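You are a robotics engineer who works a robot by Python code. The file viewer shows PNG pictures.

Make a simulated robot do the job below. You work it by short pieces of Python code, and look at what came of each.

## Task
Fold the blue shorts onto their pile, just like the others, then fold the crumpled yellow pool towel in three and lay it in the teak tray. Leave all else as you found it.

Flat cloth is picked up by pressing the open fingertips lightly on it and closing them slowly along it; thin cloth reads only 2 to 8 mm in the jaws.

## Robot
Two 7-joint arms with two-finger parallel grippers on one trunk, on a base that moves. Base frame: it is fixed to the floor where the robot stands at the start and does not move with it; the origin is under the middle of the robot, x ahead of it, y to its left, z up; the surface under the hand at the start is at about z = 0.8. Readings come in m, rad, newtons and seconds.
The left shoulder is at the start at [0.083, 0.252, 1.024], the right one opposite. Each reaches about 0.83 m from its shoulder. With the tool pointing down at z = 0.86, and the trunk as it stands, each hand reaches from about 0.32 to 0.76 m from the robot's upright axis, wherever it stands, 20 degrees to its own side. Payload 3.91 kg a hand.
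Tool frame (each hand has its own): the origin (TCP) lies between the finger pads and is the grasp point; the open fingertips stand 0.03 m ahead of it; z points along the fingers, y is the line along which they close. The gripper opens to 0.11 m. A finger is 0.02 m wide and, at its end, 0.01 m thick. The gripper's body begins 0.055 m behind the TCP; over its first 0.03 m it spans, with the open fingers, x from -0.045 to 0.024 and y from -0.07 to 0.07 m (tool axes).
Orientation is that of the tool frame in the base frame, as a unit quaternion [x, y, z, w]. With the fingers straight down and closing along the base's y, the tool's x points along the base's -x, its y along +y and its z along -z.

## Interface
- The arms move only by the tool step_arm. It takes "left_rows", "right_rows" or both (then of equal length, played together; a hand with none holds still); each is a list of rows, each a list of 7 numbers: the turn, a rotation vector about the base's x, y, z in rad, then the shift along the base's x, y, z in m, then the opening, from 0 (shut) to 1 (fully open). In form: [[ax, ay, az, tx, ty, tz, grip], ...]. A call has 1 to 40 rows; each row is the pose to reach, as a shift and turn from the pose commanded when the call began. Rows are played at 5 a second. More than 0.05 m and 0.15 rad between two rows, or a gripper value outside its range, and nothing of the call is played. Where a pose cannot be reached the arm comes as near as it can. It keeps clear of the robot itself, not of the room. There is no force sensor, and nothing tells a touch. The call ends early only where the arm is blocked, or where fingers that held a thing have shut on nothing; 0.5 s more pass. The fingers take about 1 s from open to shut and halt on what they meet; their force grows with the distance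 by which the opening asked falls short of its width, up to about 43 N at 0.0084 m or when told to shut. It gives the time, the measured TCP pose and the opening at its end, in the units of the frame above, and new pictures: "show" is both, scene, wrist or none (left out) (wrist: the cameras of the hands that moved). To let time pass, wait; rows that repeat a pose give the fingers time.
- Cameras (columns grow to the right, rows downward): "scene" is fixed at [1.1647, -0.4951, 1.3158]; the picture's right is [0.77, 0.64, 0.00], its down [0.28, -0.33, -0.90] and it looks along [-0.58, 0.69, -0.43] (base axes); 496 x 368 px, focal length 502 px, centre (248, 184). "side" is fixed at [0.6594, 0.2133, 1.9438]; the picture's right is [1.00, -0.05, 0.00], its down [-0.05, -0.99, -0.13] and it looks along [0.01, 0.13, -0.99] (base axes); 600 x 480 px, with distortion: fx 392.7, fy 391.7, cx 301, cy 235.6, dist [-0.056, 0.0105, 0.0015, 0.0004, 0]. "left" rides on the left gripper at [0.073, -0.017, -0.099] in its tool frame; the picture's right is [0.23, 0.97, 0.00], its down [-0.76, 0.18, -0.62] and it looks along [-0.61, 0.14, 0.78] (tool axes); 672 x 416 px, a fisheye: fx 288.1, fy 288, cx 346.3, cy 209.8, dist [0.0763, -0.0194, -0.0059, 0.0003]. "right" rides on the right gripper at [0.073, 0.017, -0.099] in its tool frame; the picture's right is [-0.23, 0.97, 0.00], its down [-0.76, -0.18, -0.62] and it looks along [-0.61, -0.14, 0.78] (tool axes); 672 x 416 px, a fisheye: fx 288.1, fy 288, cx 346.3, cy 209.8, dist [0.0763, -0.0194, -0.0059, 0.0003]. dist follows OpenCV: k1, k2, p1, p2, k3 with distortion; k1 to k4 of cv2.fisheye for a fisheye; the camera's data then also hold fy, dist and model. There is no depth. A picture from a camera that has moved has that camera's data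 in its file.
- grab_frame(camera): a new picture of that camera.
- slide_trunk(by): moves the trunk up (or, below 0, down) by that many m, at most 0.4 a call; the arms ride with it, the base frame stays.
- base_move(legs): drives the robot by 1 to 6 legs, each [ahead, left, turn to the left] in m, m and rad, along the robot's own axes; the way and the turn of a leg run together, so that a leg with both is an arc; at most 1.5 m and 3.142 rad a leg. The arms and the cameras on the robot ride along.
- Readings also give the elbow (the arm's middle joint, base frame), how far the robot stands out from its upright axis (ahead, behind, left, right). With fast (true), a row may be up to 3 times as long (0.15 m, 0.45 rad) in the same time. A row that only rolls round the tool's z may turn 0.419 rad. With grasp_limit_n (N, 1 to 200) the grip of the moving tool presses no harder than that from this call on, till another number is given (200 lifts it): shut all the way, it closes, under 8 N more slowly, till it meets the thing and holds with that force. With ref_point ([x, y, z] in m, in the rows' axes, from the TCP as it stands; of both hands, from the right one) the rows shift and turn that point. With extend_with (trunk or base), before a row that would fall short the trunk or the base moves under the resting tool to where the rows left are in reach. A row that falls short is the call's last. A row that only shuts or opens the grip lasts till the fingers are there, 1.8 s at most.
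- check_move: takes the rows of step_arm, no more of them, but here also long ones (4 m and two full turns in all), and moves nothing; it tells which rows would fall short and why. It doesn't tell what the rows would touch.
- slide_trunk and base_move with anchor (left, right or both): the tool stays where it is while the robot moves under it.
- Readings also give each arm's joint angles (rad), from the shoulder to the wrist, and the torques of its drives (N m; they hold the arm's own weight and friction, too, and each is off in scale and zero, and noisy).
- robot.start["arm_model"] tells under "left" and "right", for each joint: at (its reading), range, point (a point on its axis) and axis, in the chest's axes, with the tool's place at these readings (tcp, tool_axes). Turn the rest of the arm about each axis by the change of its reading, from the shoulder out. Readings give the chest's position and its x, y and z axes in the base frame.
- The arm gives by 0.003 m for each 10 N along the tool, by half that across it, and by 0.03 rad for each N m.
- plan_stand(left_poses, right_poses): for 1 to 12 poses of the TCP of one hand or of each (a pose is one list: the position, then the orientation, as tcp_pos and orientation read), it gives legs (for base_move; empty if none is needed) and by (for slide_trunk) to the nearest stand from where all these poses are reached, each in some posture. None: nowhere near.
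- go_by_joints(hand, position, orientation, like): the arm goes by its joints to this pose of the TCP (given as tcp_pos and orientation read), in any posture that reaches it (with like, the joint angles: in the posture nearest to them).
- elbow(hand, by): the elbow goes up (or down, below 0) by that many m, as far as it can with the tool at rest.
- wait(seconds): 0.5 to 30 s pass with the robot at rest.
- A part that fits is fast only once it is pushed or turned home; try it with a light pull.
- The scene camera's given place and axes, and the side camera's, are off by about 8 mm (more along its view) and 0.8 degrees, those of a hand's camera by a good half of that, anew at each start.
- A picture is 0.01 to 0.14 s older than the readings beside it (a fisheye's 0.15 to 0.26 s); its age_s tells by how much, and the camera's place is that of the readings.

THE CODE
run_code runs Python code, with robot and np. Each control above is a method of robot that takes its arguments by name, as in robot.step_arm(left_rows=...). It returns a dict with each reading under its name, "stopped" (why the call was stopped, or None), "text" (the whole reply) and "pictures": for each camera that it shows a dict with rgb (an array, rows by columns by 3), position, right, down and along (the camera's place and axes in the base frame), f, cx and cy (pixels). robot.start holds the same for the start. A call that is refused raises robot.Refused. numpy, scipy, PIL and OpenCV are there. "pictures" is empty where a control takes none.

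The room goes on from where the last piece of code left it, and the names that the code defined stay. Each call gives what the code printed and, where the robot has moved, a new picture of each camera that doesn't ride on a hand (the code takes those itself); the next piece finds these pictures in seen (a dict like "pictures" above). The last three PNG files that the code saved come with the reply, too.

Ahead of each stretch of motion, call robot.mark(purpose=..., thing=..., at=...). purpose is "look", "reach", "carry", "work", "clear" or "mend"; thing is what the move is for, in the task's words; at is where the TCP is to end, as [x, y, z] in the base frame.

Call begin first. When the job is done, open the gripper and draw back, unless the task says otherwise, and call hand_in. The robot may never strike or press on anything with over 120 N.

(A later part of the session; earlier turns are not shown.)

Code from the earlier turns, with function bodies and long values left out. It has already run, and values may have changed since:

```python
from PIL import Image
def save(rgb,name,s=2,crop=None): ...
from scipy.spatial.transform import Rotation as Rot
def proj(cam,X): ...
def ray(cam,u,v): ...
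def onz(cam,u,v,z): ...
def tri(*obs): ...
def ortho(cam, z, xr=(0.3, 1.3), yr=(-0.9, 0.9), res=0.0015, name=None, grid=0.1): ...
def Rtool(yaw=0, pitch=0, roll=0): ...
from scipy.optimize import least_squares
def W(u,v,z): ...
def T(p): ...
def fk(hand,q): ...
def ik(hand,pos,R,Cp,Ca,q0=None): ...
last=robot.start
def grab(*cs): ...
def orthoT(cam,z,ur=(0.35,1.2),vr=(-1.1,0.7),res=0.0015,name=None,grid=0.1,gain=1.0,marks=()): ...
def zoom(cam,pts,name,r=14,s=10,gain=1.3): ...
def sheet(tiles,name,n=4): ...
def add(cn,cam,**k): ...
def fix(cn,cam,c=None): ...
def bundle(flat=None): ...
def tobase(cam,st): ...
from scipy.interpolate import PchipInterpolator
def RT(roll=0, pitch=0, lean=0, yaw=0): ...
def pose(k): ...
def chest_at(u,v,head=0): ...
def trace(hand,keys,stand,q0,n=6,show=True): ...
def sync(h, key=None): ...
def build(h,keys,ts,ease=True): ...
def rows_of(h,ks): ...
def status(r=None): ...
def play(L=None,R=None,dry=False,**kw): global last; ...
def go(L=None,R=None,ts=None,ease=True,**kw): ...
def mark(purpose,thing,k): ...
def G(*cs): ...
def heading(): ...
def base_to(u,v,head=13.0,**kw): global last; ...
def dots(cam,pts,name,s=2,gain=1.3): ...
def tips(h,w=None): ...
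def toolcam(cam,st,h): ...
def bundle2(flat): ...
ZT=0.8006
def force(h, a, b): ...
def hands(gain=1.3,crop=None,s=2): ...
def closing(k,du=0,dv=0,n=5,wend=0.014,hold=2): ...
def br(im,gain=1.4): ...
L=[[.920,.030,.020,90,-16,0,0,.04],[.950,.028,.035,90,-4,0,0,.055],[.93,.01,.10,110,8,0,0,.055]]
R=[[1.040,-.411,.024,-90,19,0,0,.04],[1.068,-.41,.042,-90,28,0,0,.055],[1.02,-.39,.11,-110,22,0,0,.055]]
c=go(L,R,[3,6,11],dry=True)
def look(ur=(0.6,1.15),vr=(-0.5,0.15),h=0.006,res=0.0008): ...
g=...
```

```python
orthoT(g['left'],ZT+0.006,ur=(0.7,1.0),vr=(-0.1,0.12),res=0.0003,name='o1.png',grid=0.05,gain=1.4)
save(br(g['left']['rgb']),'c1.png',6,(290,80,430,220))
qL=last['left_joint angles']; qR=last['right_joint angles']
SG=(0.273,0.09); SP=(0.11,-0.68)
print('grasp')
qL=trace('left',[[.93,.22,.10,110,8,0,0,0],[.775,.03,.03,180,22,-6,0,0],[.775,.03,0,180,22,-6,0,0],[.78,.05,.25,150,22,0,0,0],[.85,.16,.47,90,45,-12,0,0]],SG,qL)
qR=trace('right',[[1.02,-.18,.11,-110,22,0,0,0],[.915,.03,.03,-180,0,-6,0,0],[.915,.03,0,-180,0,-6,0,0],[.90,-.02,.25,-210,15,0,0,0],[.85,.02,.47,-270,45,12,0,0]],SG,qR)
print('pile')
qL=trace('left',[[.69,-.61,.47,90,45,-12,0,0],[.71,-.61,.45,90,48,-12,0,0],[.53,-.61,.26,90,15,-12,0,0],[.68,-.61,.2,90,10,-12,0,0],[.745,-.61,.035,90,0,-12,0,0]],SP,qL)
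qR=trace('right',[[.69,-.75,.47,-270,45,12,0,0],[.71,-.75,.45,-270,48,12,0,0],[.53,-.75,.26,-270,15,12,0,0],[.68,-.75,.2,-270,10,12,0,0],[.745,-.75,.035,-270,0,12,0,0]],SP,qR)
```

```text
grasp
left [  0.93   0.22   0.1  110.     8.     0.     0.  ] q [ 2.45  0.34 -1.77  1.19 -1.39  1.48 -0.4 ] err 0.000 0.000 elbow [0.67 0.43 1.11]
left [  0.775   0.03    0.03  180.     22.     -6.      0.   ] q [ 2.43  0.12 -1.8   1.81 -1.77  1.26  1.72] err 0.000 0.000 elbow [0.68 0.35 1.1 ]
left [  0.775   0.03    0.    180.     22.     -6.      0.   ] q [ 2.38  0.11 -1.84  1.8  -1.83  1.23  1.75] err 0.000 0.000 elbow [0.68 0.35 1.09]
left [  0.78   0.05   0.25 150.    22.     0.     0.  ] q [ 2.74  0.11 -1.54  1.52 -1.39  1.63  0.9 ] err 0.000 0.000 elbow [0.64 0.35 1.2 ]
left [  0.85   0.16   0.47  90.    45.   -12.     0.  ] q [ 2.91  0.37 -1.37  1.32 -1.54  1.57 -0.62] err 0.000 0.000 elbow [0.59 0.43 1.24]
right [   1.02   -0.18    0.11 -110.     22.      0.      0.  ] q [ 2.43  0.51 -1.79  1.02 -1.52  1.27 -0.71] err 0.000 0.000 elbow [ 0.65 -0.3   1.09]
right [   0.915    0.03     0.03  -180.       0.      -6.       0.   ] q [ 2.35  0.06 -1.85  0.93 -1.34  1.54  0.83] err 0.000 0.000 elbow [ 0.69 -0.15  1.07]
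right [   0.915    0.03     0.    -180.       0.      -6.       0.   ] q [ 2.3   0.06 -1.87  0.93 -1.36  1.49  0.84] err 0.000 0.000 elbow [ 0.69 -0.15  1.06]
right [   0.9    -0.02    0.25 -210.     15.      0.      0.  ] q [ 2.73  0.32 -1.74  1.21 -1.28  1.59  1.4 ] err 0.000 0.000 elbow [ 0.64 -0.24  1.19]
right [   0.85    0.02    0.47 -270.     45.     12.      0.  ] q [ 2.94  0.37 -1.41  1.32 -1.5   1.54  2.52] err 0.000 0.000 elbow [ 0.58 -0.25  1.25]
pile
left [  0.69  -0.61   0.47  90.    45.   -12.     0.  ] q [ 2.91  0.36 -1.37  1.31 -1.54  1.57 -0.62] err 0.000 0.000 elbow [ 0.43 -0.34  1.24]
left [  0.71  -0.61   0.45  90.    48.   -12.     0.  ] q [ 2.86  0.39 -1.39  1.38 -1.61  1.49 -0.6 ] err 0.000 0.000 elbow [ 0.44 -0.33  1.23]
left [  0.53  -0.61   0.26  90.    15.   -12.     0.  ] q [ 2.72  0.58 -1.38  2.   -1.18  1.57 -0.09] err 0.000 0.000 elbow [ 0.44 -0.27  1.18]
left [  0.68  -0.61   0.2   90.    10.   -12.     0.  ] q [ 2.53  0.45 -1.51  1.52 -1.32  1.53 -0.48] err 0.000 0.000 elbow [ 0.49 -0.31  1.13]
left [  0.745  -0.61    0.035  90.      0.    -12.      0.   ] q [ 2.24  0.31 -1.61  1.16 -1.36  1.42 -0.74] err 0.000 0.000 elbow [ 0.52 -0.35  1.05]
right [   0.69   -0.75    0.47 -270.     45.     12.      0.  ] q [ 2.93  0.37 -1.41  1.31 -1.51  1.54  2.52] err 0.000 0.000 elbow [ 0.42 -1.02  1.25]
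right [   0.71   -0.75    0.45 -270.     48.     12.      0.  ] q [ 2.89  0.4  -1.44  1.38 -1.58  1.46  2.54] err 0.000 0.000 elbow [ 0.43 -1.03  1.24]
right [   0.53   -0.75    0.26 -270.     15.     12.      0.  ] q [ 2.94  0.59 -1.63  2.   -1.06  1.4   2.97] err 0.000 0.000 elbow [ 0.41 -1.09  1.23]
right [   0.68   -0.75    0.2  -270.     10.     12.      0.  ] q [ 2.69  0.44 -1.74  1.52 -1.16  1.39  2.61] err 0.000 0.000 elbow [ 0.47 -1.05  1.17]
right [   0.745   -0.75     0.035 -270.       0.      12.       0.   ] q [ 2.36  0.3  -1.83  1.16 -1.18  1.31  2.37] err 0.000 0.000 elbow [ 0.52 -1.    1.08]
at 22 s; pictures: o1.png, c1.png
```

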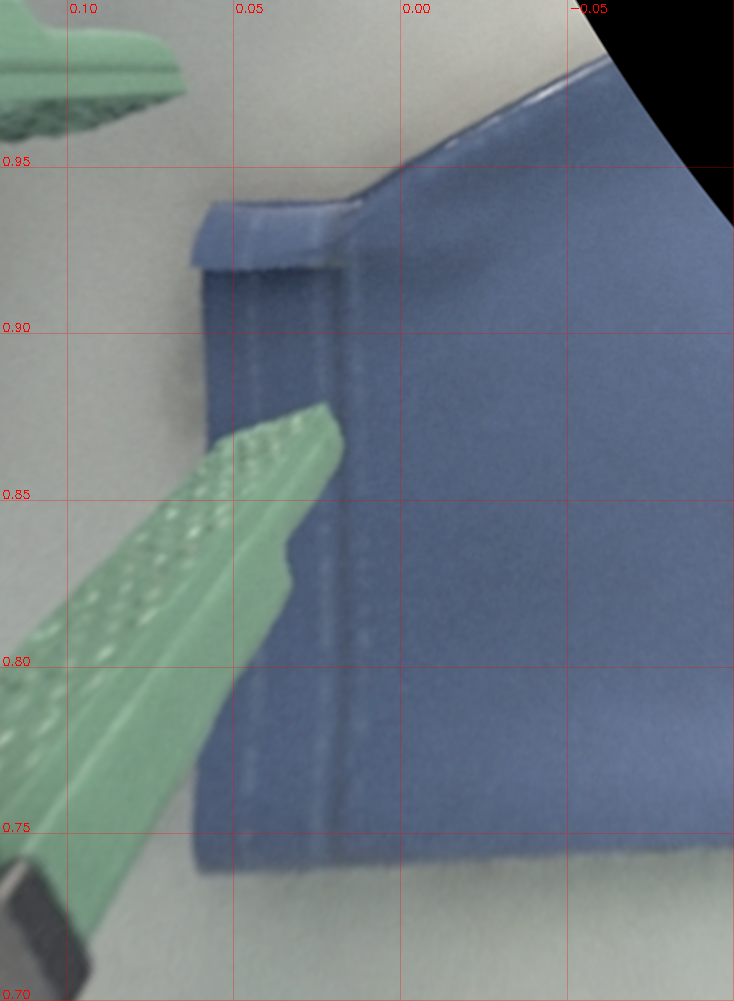

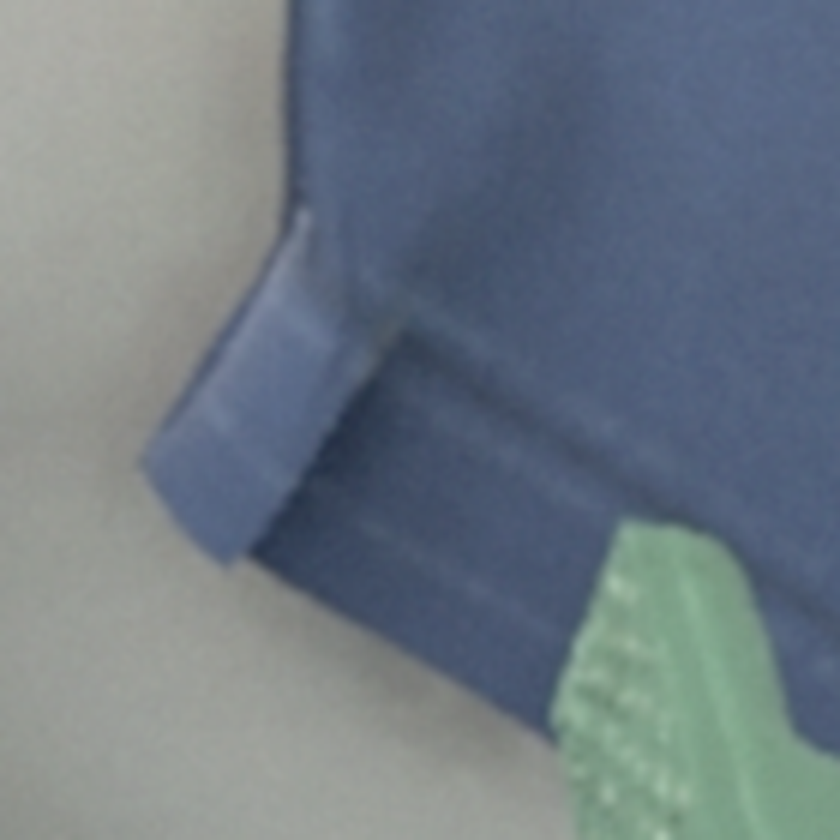

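```python
def tokey(tip,R,w,guess):
    s=least_squares(lambda a:np.r_[(RT(a[0],a[1],a[2],0)*R.inv()).as_rotvec(),1e-7*(a-guess)],guess)
    return np.r_[tip,s.x,0,w]
HALF=0.0665
def pair(c,psi,tau,w=0,half=None,vl=22,vr=0,rl=180,rr=-180,dz=0):
    half=HALF if half is None else half
    e=np.array([np.cos(np.radians(psi)),np.sin(np.radians(psi)),dz/half]); out=[]
    R0=Rot.from_matrix(np.array([[-1,0,0],[0,1,0],[0,0,-1.]]))
    for s,vp,ro in((-1,vl,rl),(1,vr,rr)):
        R=Rot.from_euler('z',13+psi,degrees=True)*Rot.from_euler('x',tau,degrees=True)*Rot.from_euler('y',-vp,degrees=True)*Rot.from_euler('z',ro,degrees=True)*R0
        out.append(tokey(np.array(c)+s*half*e,R,w,np.array([ro+psi,0.,0.])))
    return out
def stand():
    b=T(np.r_[last['robot x, y, heading'][:2],0]); return (b[0],b[1],np.degrees(heading())-13)
def restand(k,frm,to=None):
    to=to or stand(); k=np.array(k,float); d=to[2]-frm[2]; c,s=np.cos(np.radians(d)),np.sin(np.radians(d))
    p=k[:2]-frm[:2]; tip=np.r_[to[0]+c*p[0]-s*p[1],to[1]+s*p[0]+c*p[1],k[2]]
    return tokey(tip,Rot.from_euler('z',d,degrees=True)*RT(*k[3:7]),k[7],k[3:6]+[d+k[6],0,0])
def checkkeys(Ls,Rs):
    a={}
    if Ls is not None: a['left_rows']=rows_of('left',Ls)[0]
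    if Rs is not None: a['right_rows']=rows_of('right',Rs)[0]
    try: print(robot.check_move(**a)['text'])
    except robot.Refused as e: print('refused',e)
SG=(0.273,0.09,0); SP=(0.125,-0.50,-15)
seqG=[pair((.8385,.03,.04),0,-6,.055),pair((.8385,.03,0),0,-6,.055),pair((.84,-.01,.12),-5,0),pair((.84,0,.28),-28,15),pair((.84,.04,.42),-58,35),pair((.84,.05,.48),-75,45)]
seqP=[pair((.70,-.68,.46),-90,46),pair((.62,-.68,.36),-90,32),pair((.53,-.68,.26),-90,15),pair((.66,-.68,.19),-90,5),pair((.74,-.68,.035),-90,-10)]
allk=[[restand(k,SG) for k in p] for p in seqG]+[[restand(k,SP) for k in p] for p in seqP]
for p in allk: print(p[0].round(2),p[1].round(2))
checkkeys([p[0] for p in allk],[p[1] for p in allk])
qL=trace('left',[p[0] for p in allk],stand(),last['left_joint angles']); qR=trace('right',[p[1] for p in allk],stand(),last['right_joint angles'])
```

```text
[  0.77  -0.19   0.04 181.77  22.06  -5.76   0.     0.06] [   0.9    -0.19    0.04 -180.52   -0.05   -6.      0.      0.06]
[  0.77  -0.19   0.   181.77  22.06  -5.76   0.     0.06] [   0.9    -0.19    0.   -180.52   -0.05   -6.      0.      0.06]
[  0.77  -0.22   0.12 174.88  21.91  -2.07   0.     0.  ] [   0.91   -0.23    0.12 -185.52    0.      0.      0.      0.  ]
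[  0.78  -0.19   0.28 148.12  26.36   1.83   0.     0.  ] [   0.9    -0.25    0.28 -209.36    7.29   13.14    0.      0.  ]
[  0.8   -0.12   0.42 115.35  40.52  -2.39   0.     0.  ] [   0.87   -0.23    0.42 -243.36   30.84   17.43    0.      0.  ]
[  0.82  -0.1    0.48 100.39  48.01 -11.47   0.     0.  ] [   0.86   -0.23    0.48 -259.65   44.08   10.18    0.      0.  ]
[  0.86  -0.09   0.46 100.2   48.94 -11.3    0.     0.  ] [   0.89   -0.22    0.46 -259.83   45.08   10.36    0.      0.  ]
[  0.78  -0.11   0.36 102.62  35.91 -13.88   0.     0.  ] [   0.81   -0.24    0.36 -257.65   31.17    7.61    0.      0.  ]
[  0.69  -0.13   0.26 104.68  20.   -17.62   0.     0.  ] [   0.73   -0.26    0.26 -255.99   14.54    3.71    0.      0.  ]
[  0.82  -0.1    0.19 105.37  10.54 -20.03   0.     0.  ] [   0.85   -0.23    0.19 -255.57    4.84    1.25    0.      0.  ]
[  0.9   -0.08   0.04 105.61  -3.9  -23.76   0.     0.  ] [   0.93   -0.21    0.04 -255.73   -9.69   -2.49    0.      0.  ]
left hand would fall short: row 4, 5, 6, 7, 8, 9 (row 4: the arm would meet the robot's body; short by 0.017 m and 0.052 rad; another posture of the arm reaches the last pose; with extend_with the robot looks for a place from which the rows are in reach)
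right hand would fall short: row 8 (row 8: the arm would meet the other arm; short by 0.005 m and 0.017 rad; another posture of the arm reaches the last pose; with extend_with the robot looks for a place from which the rows are in reach)
left [  0.7714  -0.187    0.04   181.7703  22.0618  -5.7573   0.    ] q [ 2.27  0.14 -1.61  1.81 -1.88  1.47  1.71] err 0.000 0.000 elbow [0.69 0.14 1.05]
left [  0.7714  -0.187    0.     181.7703  22.0618  -5.7573   0.    ] q [ 2.21  0.14 -1.67  1.81 -1.96  1.42  1.74] err 0.000 0.000 elbow [0.69 0.14 1.03]
left [  0.7728  -0.2212   0.12   174.8795  21.9076  -2.0652   0.    ] q [ 2.4  -0.   -1.51  1.61 -1.72  1.6   1.52] err 0.000 0.000 elbow [0.68 0.09 1.1 ]
left [  0.7807  -0.1858   0.28   148.1186  26.3565   1.8331   0.    ] q [ 2.67  0.01 -1.37  1.43 -1.57  1.81  0.88] err 0.000 0.000 elbow [0.65 0.1  1.19]
left [  0.8047  -0.1209   0.42   115.3491  40.521   -2.3936   0.    ] q [ 2.85  0.17 -1.29  1.39 -1.64  1.81  0.08] err 0.000 0.000 elbow [0.61 0.15 1.24]
left [  0.8229  -0.1032   0.48   100.3932  48.0126 -11.4656   0.    ] q [ 2.87  0.26 -1.22  1.35 -1.68  1.67 -0.32] err 0.000 0.000 elbow [0.6  0.18 1.24]
left [  0.8581  -0.0886   0.46   100.2023  48.9431 -11.2998   0.    ] q [ 2.81  0.29 -1.25  1.36 -1.73  1.61 -0.37] err 0.000 0.000 elbow [0.62 0.2  1.23]
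left [  0.7806  -0.1086   0.36   102.6162  35.9099 -13.8781   0.    ] q [ 2.7   0.37 -1.22  1.71 -1.56  1.67 -0.02] err 0.000 0.000 elbow [0.63 0.22 1.2 ]
left [  0.6935  -0.1311   0.26   104.6792  20.0027 -17.6202   0.    ] q [ 2.56  0.39 -1.21  1.98 -1.4   1.6   0.33] err 0.000 0.000 elbow [0.65 0.23 1.16]
left [  0.8193  -0.0986   0.19   105.3741  10.5431 -20.0294   0.    ] q [ 2.34  0.44 -1.29  1.64 -1.44  1.52 -0.08] err 0.000 0.000 elbow [0.67 0.24 1.09]
left [  0.8968  -0.0786   0.035  105.6077  -3.8985 -23.7636   0.    ] q [ 2.07  0.35 -1.35  1.19 -1.4   1.45 -0.46] err 0.000 0.000 elbow [0.68 0.21 1.  ]
right [   0.9044   -0.1882    0.04   -180.5232   -0.0547   -5.9998    0.    ] q [ 2.39  0.08 -1.89  1.   -1.29  1.52  0.87] err 0.000 0.000 elbow [ 0.68 -0.38  1.09]
right [   0.9044   -0.1882    0.     -180.5232   -0.0547   -5.9998    0.    ] q [ 2.33  0.08 -1.92  1.01 -1.32  1.46  0.88] err 0.000 0.000 elbow [ 0.69 -0.38  1.07]
right [   0.9052   -0.234     0.12   -185.5203    0.        0.        0.    ] q [ 2.51  0.24 -1.82  1.07 -1.21  1.59  0.88] err 0.000 0.000 elbow [ 0.67 -0.43  1.13]
right [   0.8975   -0.2493    0.28   -209.3614    7.2907   13.1447    0.    ] q [ 2.72  0.35 -1.7   1.03 -1.06  1.64  1.21] err 0.000 0.000 elbow [ 0.63 -0.46  1.19]
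right [   0.8742   -0.2343    0.42   -243.3626   30.8437   17.4288    0.    ] q [ 2.94  0.43 -1.62  1.19 -1.17  1.48  1.87] err 0.000 0.000 elbow [ 0.58 -0.49  1.24]
right [   0.8562   -0.232     0.48   -259.6516   44.0754   10.1836    0.    ] q [ 2.94  0.4  -1.4   1.27 -1.51  1.59  2.26] err 0.000 0.000 elbow [ 0.58 -0.48  1.25]
right [   0.8913   -0.2173    0.46   -259.83     45.0755   10.3617    0.    ] q [ 2.88  0.36 -1.42  1.22 -1.55  1.52  2.24] err 0.000 0.000 elbow [ 0.59 -0.47  1.24]
right [   0.8139   -0.2373    0.36   -257.6473   31.1748    7.6141    0.    ] q [ 2.83  0.53 -1.43  1.61 -1.4   1.64  2.45] err 0.000 0.000 elbow [ 0.59 -0.52  1.21]
right [   0.7267   -0.2598    0.26   -255.9939   14.5441    3.7105    0.    ] q [ 2.75  0.65 -1.46  1.92 -1.2   1.7   2.64] err 0.000 0.000 elbow [ 0.59 -0.56  1.18]
right [   0.8526   -0.2273    0.19   -255.5731    4.8419    1.2487    0.    ] q [ 2.56  0.37 -1.59  1.37 -1.3   1.69  2.32] err 0.000 0.000 elbow [ 0.65 -0.47  1.14]
right [   0.9301   -0.2073    0.035  -255.7312   -9.6885   -2.4885    0.    ] q [ 2.25 -0.1  -1.72  0.41 -1.35  1.75  1.81] err 0.000 0.000 elbow [ 0.68 -0.32  1.04]
at 22 s; pictures: scene, side
```

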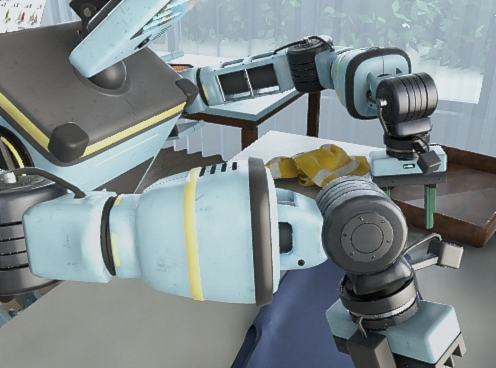

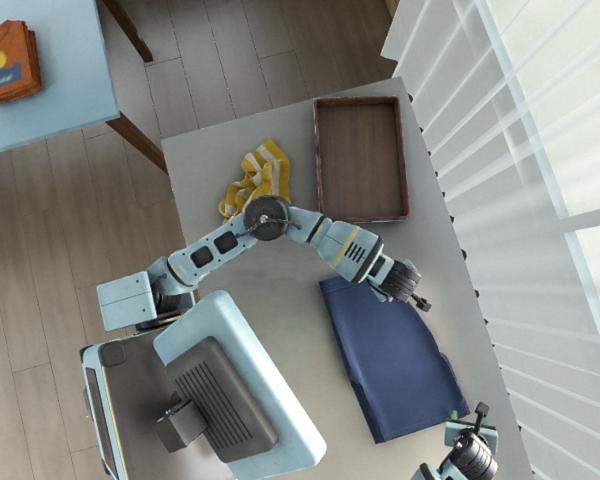

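```python
import re
def chk(seq,frm):
    ks=[[restand(k,frm) for k in p] for p in seq]
    try: t=robot.check_move(left_rows=rows_of('left',[p[0] for p in ks])[0],right_rows=rows_of('right',[p[1] for p in ks])[0])['text']
    except robot.Refused as e: t='refused '+str(e)
    return re.sub(r'; (another posture|with extend|no other|the last)[^)]*','',t).replace('\n',' | ')
B0=(0,0,0)
pre=[pair((.5655,-.06,.04),0,-6,.055)]
for cu,cv,tau in[(.567,0,45),(.60,0,45),(.63,0,50),(.60,0.04,45),(.56,0.0,30),(.66,0,60),(.62,0,60)]:
    for psi in(-75,-90):
        print(cu,cv,tau,psi,chk(pre+[pair((.6,-.03,.2),-45,15),pair((cu,cv,.34),-70,tau*.7),pair((cu,cv,.48),psi,tau)],B0))
for cu,cv,tau in[(.42,0,15),(.45,0,15),(.45,0,0),(.48,0,10),(.42,0,0)]:
    for psi in(-75,-90):
        print('near',cu,cv,tau,psi,chk(pre+[pair((.6,-.03,.2),-45,15),pair((.55,cv,.24),psi,tau),pair((cu,cv,.26),psi,tau)],B0))
```

```text
0.567 0 45 -75 every row is in reach
0.567 0 45 -90 every row is in reach
0.6 0 45 -75 every row is in reach
0.6 0 45 -90 every row is in reach
0.63 0 50 -75 every row is in reach
0.63 0 50 -90 every row is in reach
0.6 0.04 45 -75 every row is in reach
0.6 0.04 45 -90 every row is in reach
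0.56 0.0 30 -75 every row is in reach
0.56 0.0 30 -90 every row is in reach
0.66 0 60 -75 every row is in reach
0.66 0 60 -90 every row is in reach
0.62 0 60 -75 every row is in reach
0.62 0 60 -90 every row is in reach
near 0.42 0 15 -75 left hand would fall short: row 4 (row 4: the arm would meet the robot's body; short by 0.007 m and 0.0 rad) | right hand would fall short: row 4 (row 4: the arm would meet the robot's body; short by 0.036 m and 0.0 rad)
near 0.42 0 15 -90 right hand would fall short: row 4 (row 4: the arm would meet the robot's body; short by 0.052 m and 0.0 rad)
near 0.45 0 15 -75 right hand would fall short: row 4 (row 4: the arm would meet the robot's body; short by 0.01 m and 0.0 rad)
near 0.45 0 15 -90 right hand would fall short: row 4 (row 4: the arm would meet the robot's body; short by 0.026 m and 0.0 rad)
near 0.45 0 0 -75 every row is in reach
near 0.45 0 0 -90 every row is in reach
near 0.48 0 10 -75 every row is in reach
near 0.48 0 10 -90 every row is in reach
near 0.42 0 0 -75 every row is in reach
near 0.42 0 0 -90 right hand would fall short: row 4 (row 4: the arm would meet the robot's body; short by 0.008 m and 0.0 rad)
at 22 s; pictures: scene, side
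```

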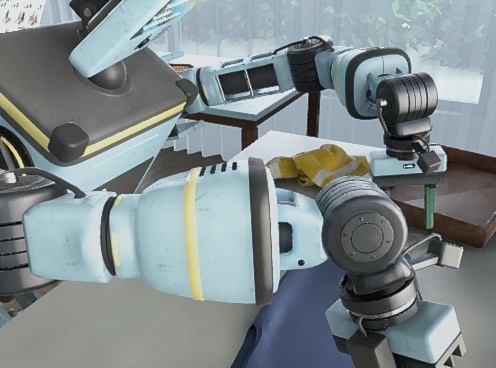

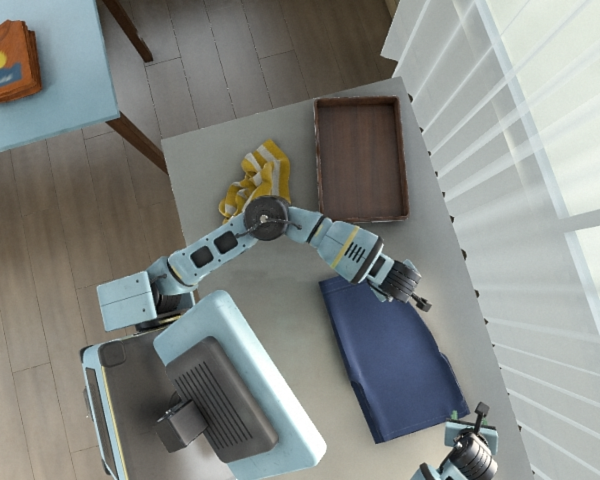

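```python
hl,hr=pair((.8385,.033,.035),0,-6,.058)
hr0=restand(hr,SG)
mark('reach','blue shorts',hr)
c=go([hl],[hr0],[13],dry=True)
if 'every row' in c['text']:
    r=go([hl],[hr0],[13])
    Pw=G('left','right','side')
    r=base_to(0.273,0.09,anchor='left'); status()
    g=look(ur=(0.65,1.1),vr=(-0.45,0.2))
```

```text
left rows 13 max step 0.018 m 0.130 rad
right rows 13 max step 0.025 m 0.130 rad
every row is in reach
left tip [0.7715 0.0332 0.0352] w 0.0561 dR 0.006 dp [-0.6  0.   0.2] q [ 2.47  0.8  -1.85  2.22 -1.83  1.25  1.51] tq [11.21, -1.6, 8.6, -1.74, -0.42, -0.05, -0.04]
right tip [ 0.904  -0.1849  0.0349] w 0.0582 dR 0.006 dp [-0.4  0.4 -0.1] q [ 2.36  0.08 -1.84  1.   -1.34  1.55  0.88] tq [20.47, 1.3, 6.74, -1.95, -0.33, -0.18, 0.3]
t 25.5 stopped None base [ 0.273  -0.1224] chest [ 0.3394 -0.1216  1.035 ] trunk [-0.284, 0.23]
leg [-0.0018820214363800616, 0.2124308297328491, 0.0]
left tip [0.7704 0.0344 0.0358] w 0.0561 dR 0.000 dp [0. 0. 0.] q [ 2.41  0.14 -1.77  1.83 -1.79  1.31  1.77] tq [13.22, 0.48, 8.9, -2.53, -0.52, 0.03, -0.05]
right tip [0.9033 0.0291 0.0351] w 0.0582 dR 0.000 dp [0. 0. 0.] q [ 2.36  0.08 -1.84  0.99 -1.35  1.55  0.87] tq [20.48, 0.79, 6.64, -2.06, -0.29, -0.08, 0.39]
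t 30.2 stopped None base [0.2706 0.0888] chest [0.3381 0.0903 1.0365] trunk [-0.286, 0.229]
at 30 s; pictures: scene, side, left.png, right.png, o1.png
```

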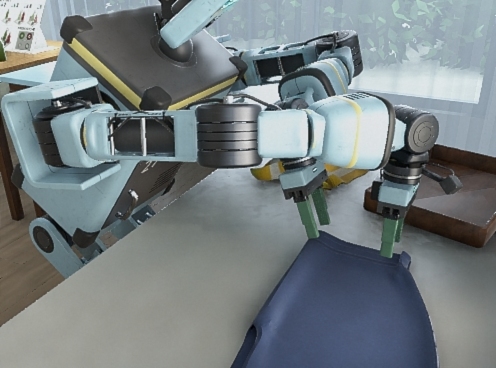

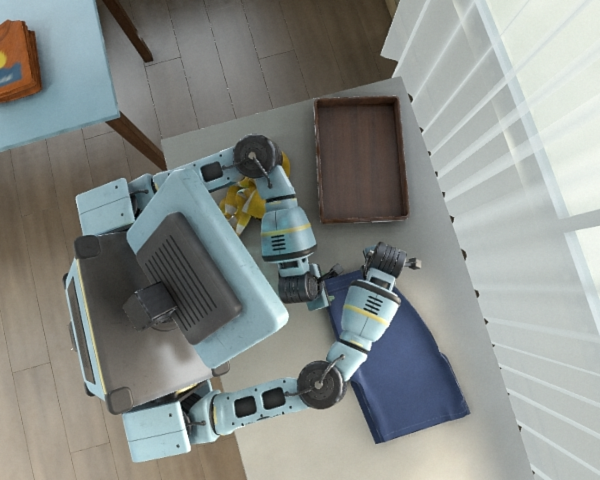

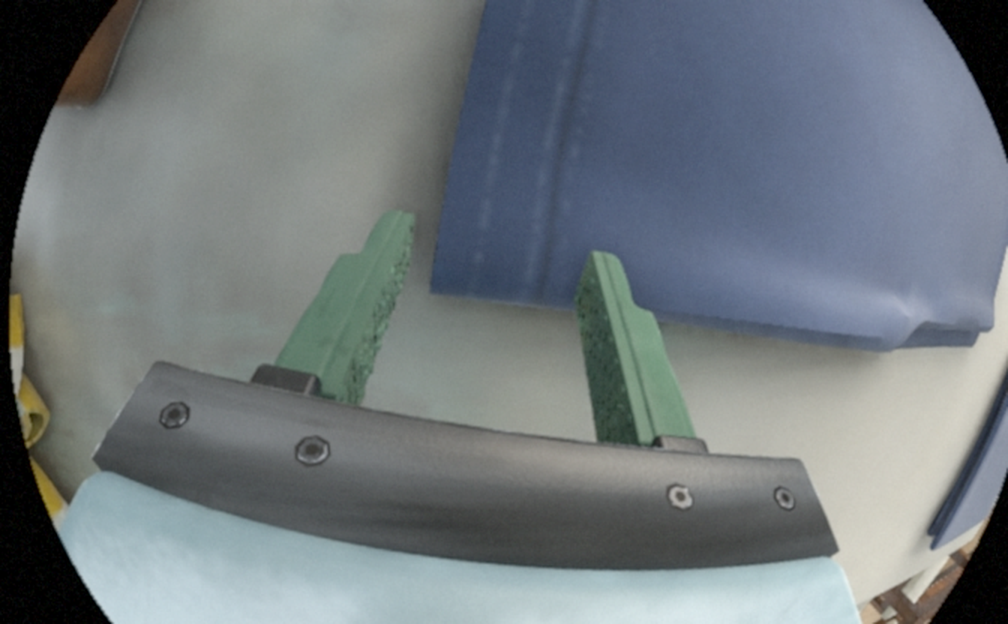

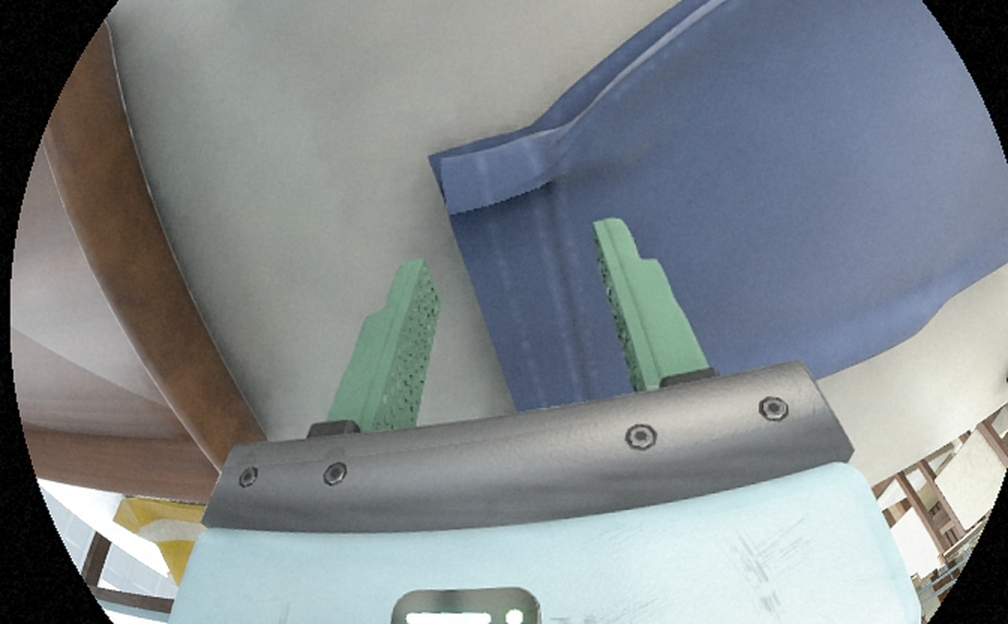

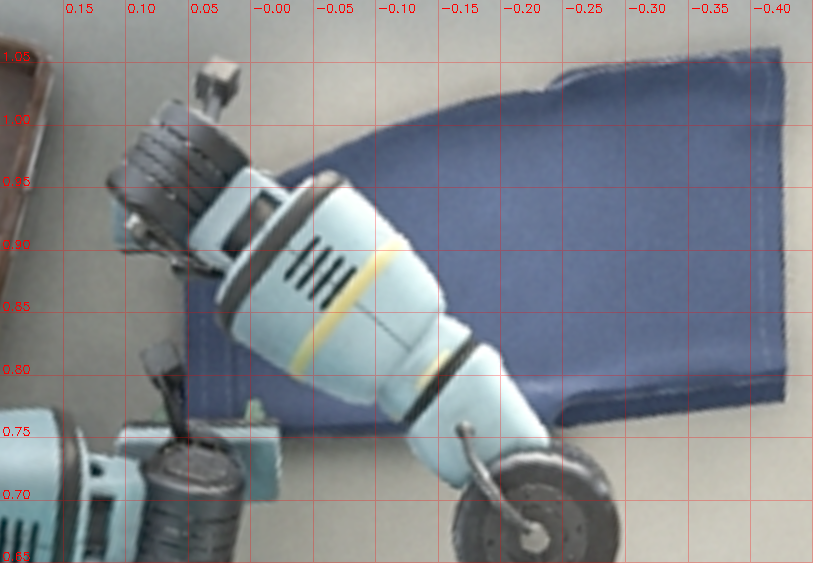

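```python
a=orthoT(g['left'],ZT+0.005,ur=(0.70,0.98),vr=(-0.06,0.12),res=0.0004,grid=0.02,gain=1.4)
b=orthoT(g['right'],ZT+0.005,ur=(0.70,0.98),vr=(-0.06,0.12),res=0.0004,grid=0.02,gain=1.4)
Image.fromarray(np.hstack([a,b])).save('o1.png')
save(br(g['scene']['rgb']),'c1.png',6,(280,190,440,300))
```

```text
at 30 s; pictures: o1.png, c1.png
```

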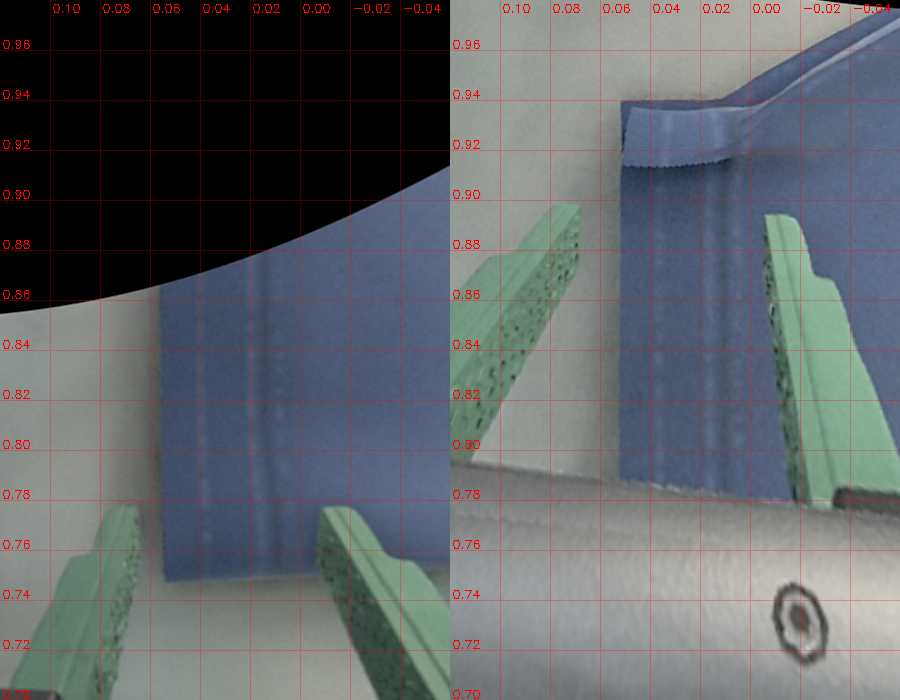

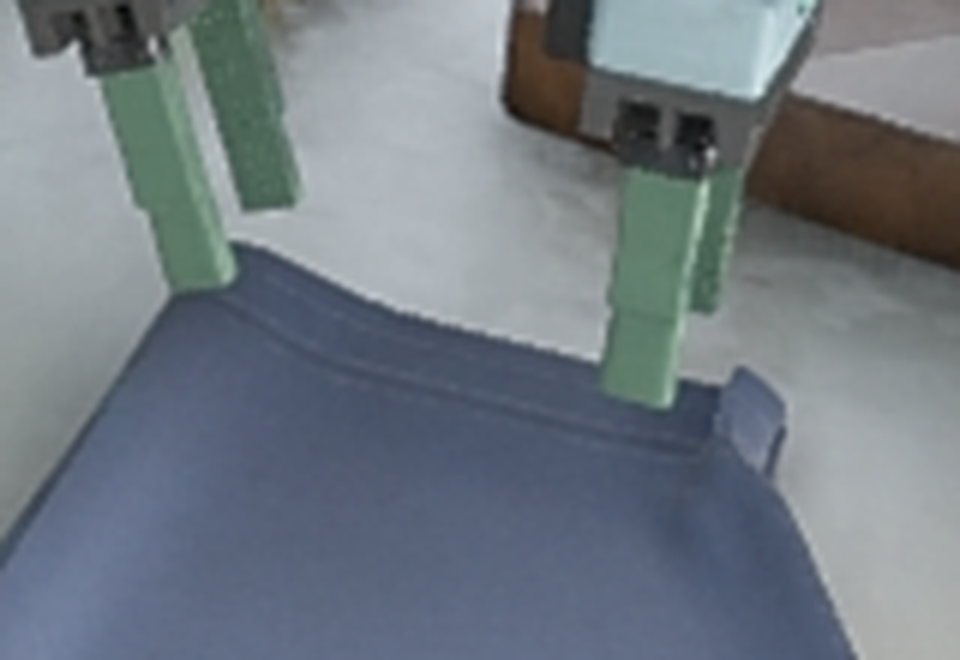

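```python
def wk(u,v,h,tau,w,vp,ro):
    R0=Rot.from_matrix(np.array([[-1,0,0],[0,1,0],[0,0,-1.]]))
    R=Rot.from_euler('z',13,degrees=True)*Rot.from_euler('x',tau,degrees=True)*Rot.from_euler('y',-vp,degrees=True)*Rot.from_euler('z',ro,degrees=True)*R0
    return tokey([u,v,h],R,w,np.array([ro,0.,0.]))
kL=wk(.773,.034,.003,-6.5,.058,22,180); kR=wk(.901,.030,-.002,-6.5,.058,0,-180)
mark('reach','blue shorts',kR)
r0=last; r1=go([kL],[kR],[5]); print(force('left',r0,r1),force('right',r0,r1))
g=hands(crop=(200,60,500,300),s=3)
```

```text
left tip [0.7722 0.0326 0.008 ] w 0.0585 dR 0.008 dp [-0.8 -1.5  5. ] q [ 2.36  0.13 -1.8   1.82 -1.85  1.28  1.78] tq [9.97, 0.55, 4.53, -1.63, 0.32, 0.08, 0.04]
right tip [0.9014 0.0295 0.005 ] w 0.0579 dR 0.017 dp [ 0.2 -0.9  7.1] q [ 2.31  0.09 -1.86  1.02 -1.38  1.49  0.9 ] tq [13.04, 0.22, 3.13, -0.25, 0.08, 0.16, 0.38]
t 31.9 stopped None base [0.2707 0.0887] chest [0.3367 0.0899 1.0366] trunk [-0.286, 0.229]
[ 0.7 -2.6  9. ] [ 3.   0.8 12.7]
at 32 s; pictures: scene, side, left.png, right.png
```

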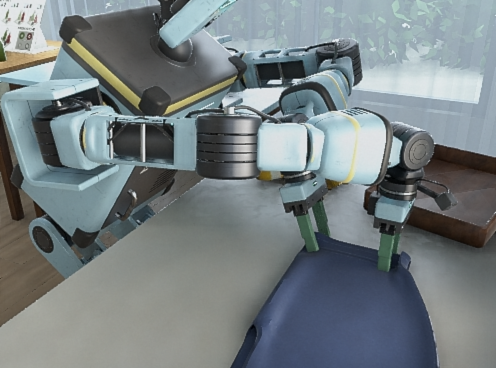

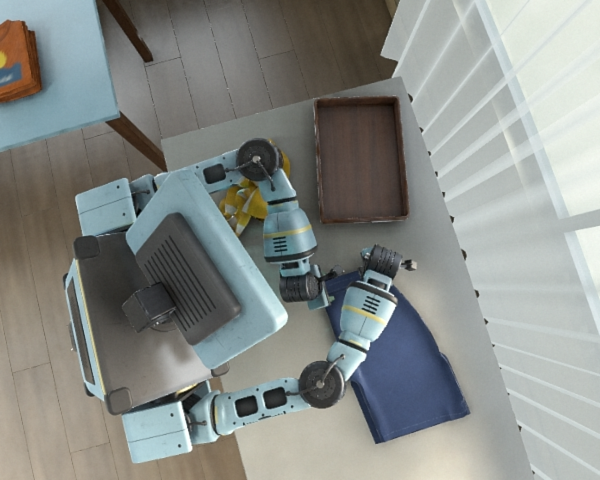

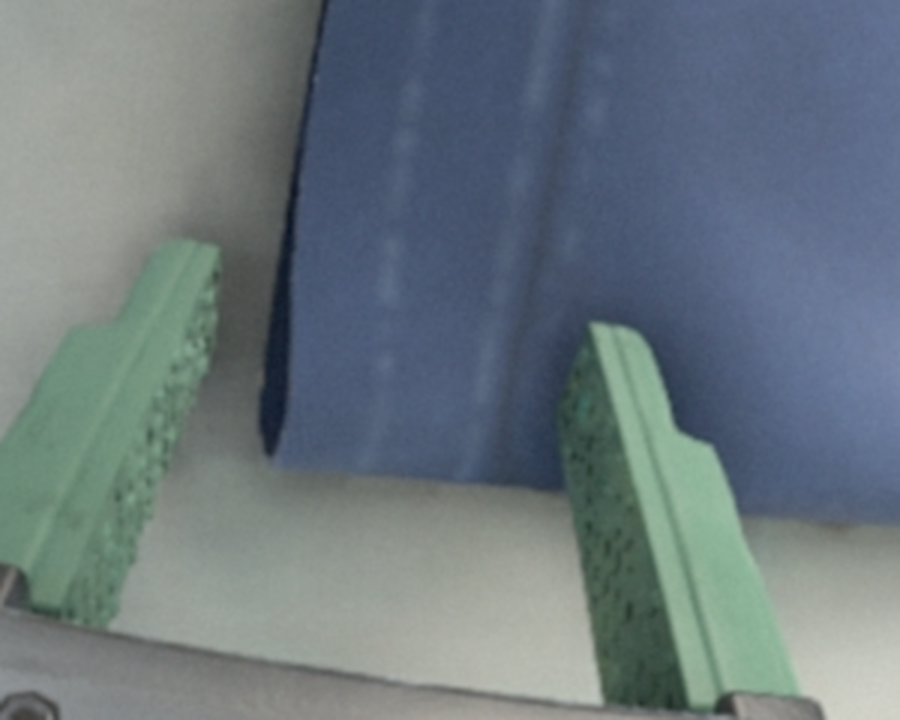

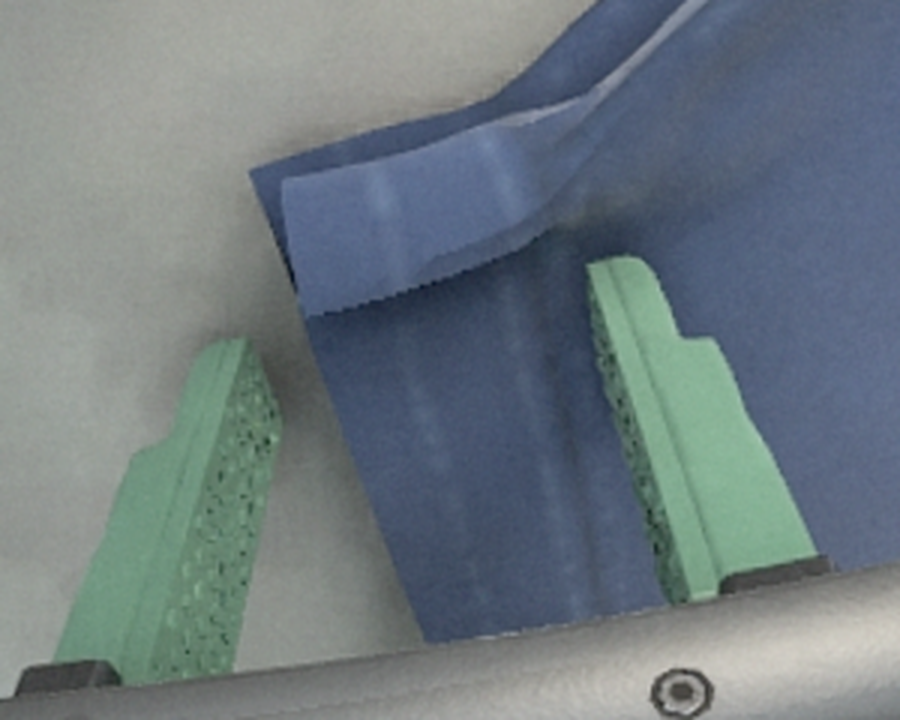

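```python
ws=[.050,.042,.035,.028,.021,.015,0,0]; taus=[-6.5,-7,-8,-9,-10,-10,-10,-10]
Ls=np.array([wk(.773,.034-(.058-max(w,.009))/2,.0035,t,w,22,180) for w,t in zip(ws,taus)])
Rs=np.array([wk(.901,.030-(.058-max(w,.009))/2,-.0005,t,w,0,-180) for w,t in zip(ws,taus)])
r=play(Ls,Rs)
g=hands(crop=(200,20,500,300),s=3)
g=G('scene'); save(br(g['scene']['rgb']),'c1.png',6,(280,190,440,300))
```

```text
left tip [0.7732 0.0099 0.0093] w 0.0069 dR 0.009 dp [-0.   0.4  5.7] q [ 2.33  0.11 -1.78  1.79 -1.88  1.24  1.81] tq [9.84, -0.85, 5.78, 0.57, 0.72, -0.53, -0.12]
right tip [0.9003 0.0077 0.006 ] w 0.012 dR 0.004 dp [-0.8  2.3  6.5] q [ 2.33  0.1  -1.89  1.04 -1.4   1.53  0.89] tq [14.62, 1.58, 2.92, -2.1, -0.42, -0.03, 0.37]
t 34.1 stopped None base [0.2707 0.0887] chest [0.3367 0.0906 1.0367] trunk [-0.286, 0.229]
at 34 s; pictures: scene, side, left.png, right.png, c1.png
```

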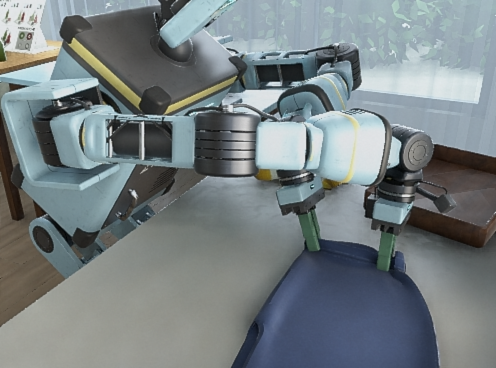

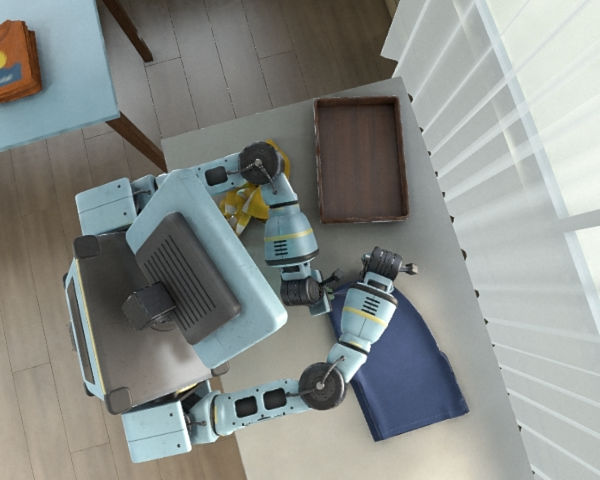

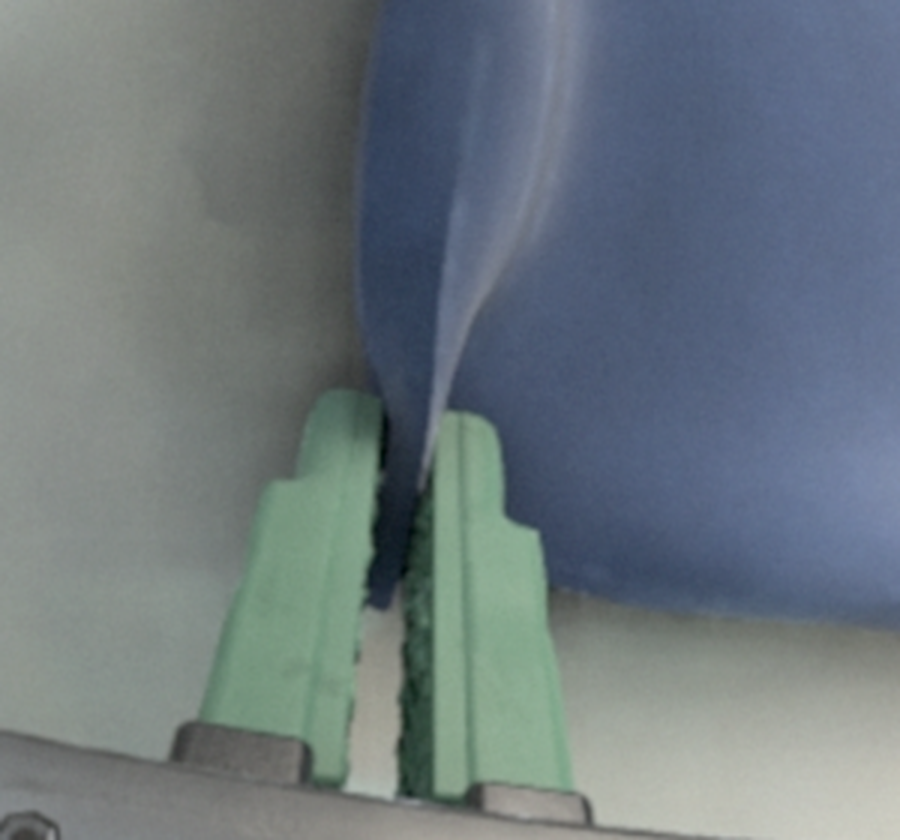

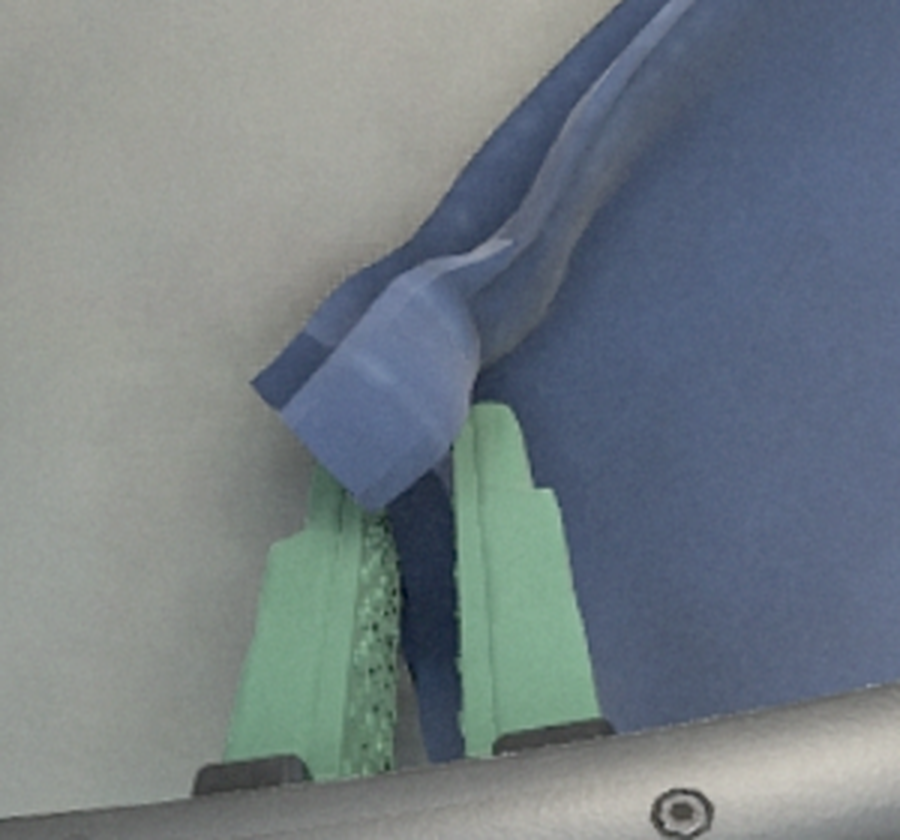

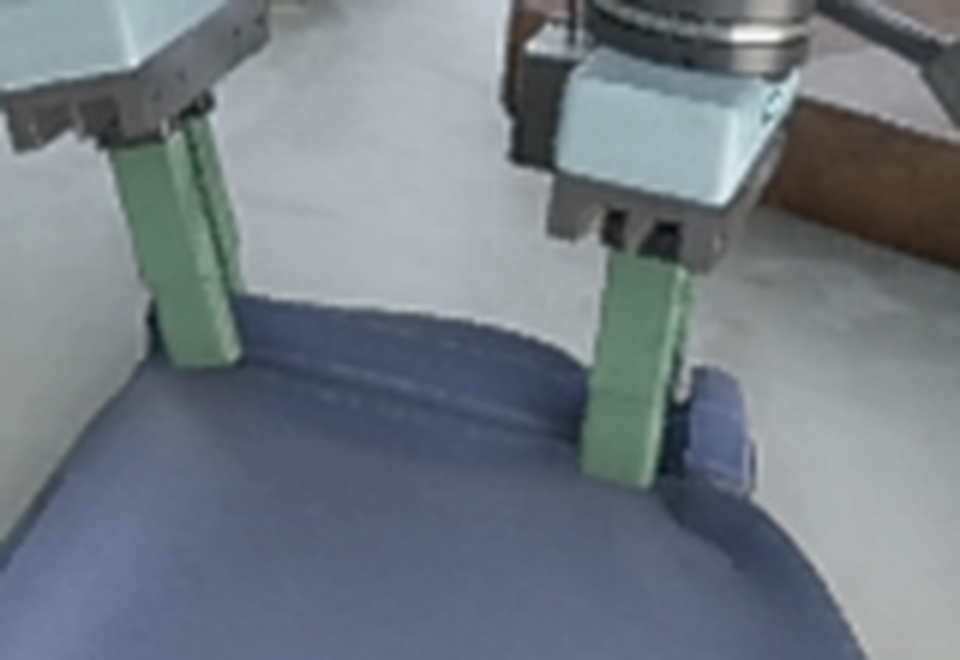

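```python
from scipy.interpolate import CubicHermiteSpline
HALF=0.064
def smooth(K,ts):
    K=np.array(K,float); t=np.r_[0,ts].astype(float)
    d=PchipInterpolator(t,K).derivative()(t); sl=np.diff(K,axis=0)/np.diff(t)[:,None]; d[0]=0.4*sl[0]; d[-1]=0.3*sl[-1]
    return CubicHermiteSpline(t,K,d)(np.arange(1,int(t[-1])+1))
def pairpath(K,ts,**kw):
    ps=[pair(k[:3],k[3],k[4],w=(k[5] if len(k)>5 else 0),**kw) for k in smooth(K,ts)]
    return np.array([p[0] for p in ps]),np.array([p[1] for p in ps])
Ls,Rs=pairpath([[.837,.008,.004,0,-10],[.85,.0,.12,-10,0],[.868,.045,.25,-45,18],[.87,.085,.36,-72,32],[.87,.089,.48,-90,45]],[6,13,19,25])
mark('carry','blue shorts',Rs[-1])
c=play(Ls,Rs,dry=True)
if 'every row' in c['text']:
    r=play(Ls,Rs); g=hands(s=1.5); g.update(G('scene','side')); save(br(g['scene']['rgb']),'c1.png',2.5)
```

```text
left rows 25 max step 0.024 m 0.113 rad
right rows 25 max step 0.024 m 0.113 rad
every row is in reach
left tip [0.8702 0.1529 0.4795] w 0.0057 dR 0.007 dp [ 0.1 -0.1 -0.6] q [ 2.76  0.36 -1.16  1.25 -1.6   1.54 -0.73] tq [13.04, 0.29, 6.78, -1.93, -0.53, -0.72, 0.05]
right tip [0.8704 0.0245 0.4801] w 0.0102 dR 0.005 dp [ 0.3 -0.4 -0. ] q [ 2.93  0.18 -1.4   1.1  -1.67  1.7   2.48] tq [14.96, 3.06, 5.81, -3.05, -0.85, -0.77, 0.29]
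t 39.6 stopped None base [0.2707 0.0887] chest [0.3384 0.0899 1.0367] trunk [-0.286, 0.229]
at 40 s; pictures: scene, side, left.png, right.png, c1.png
```

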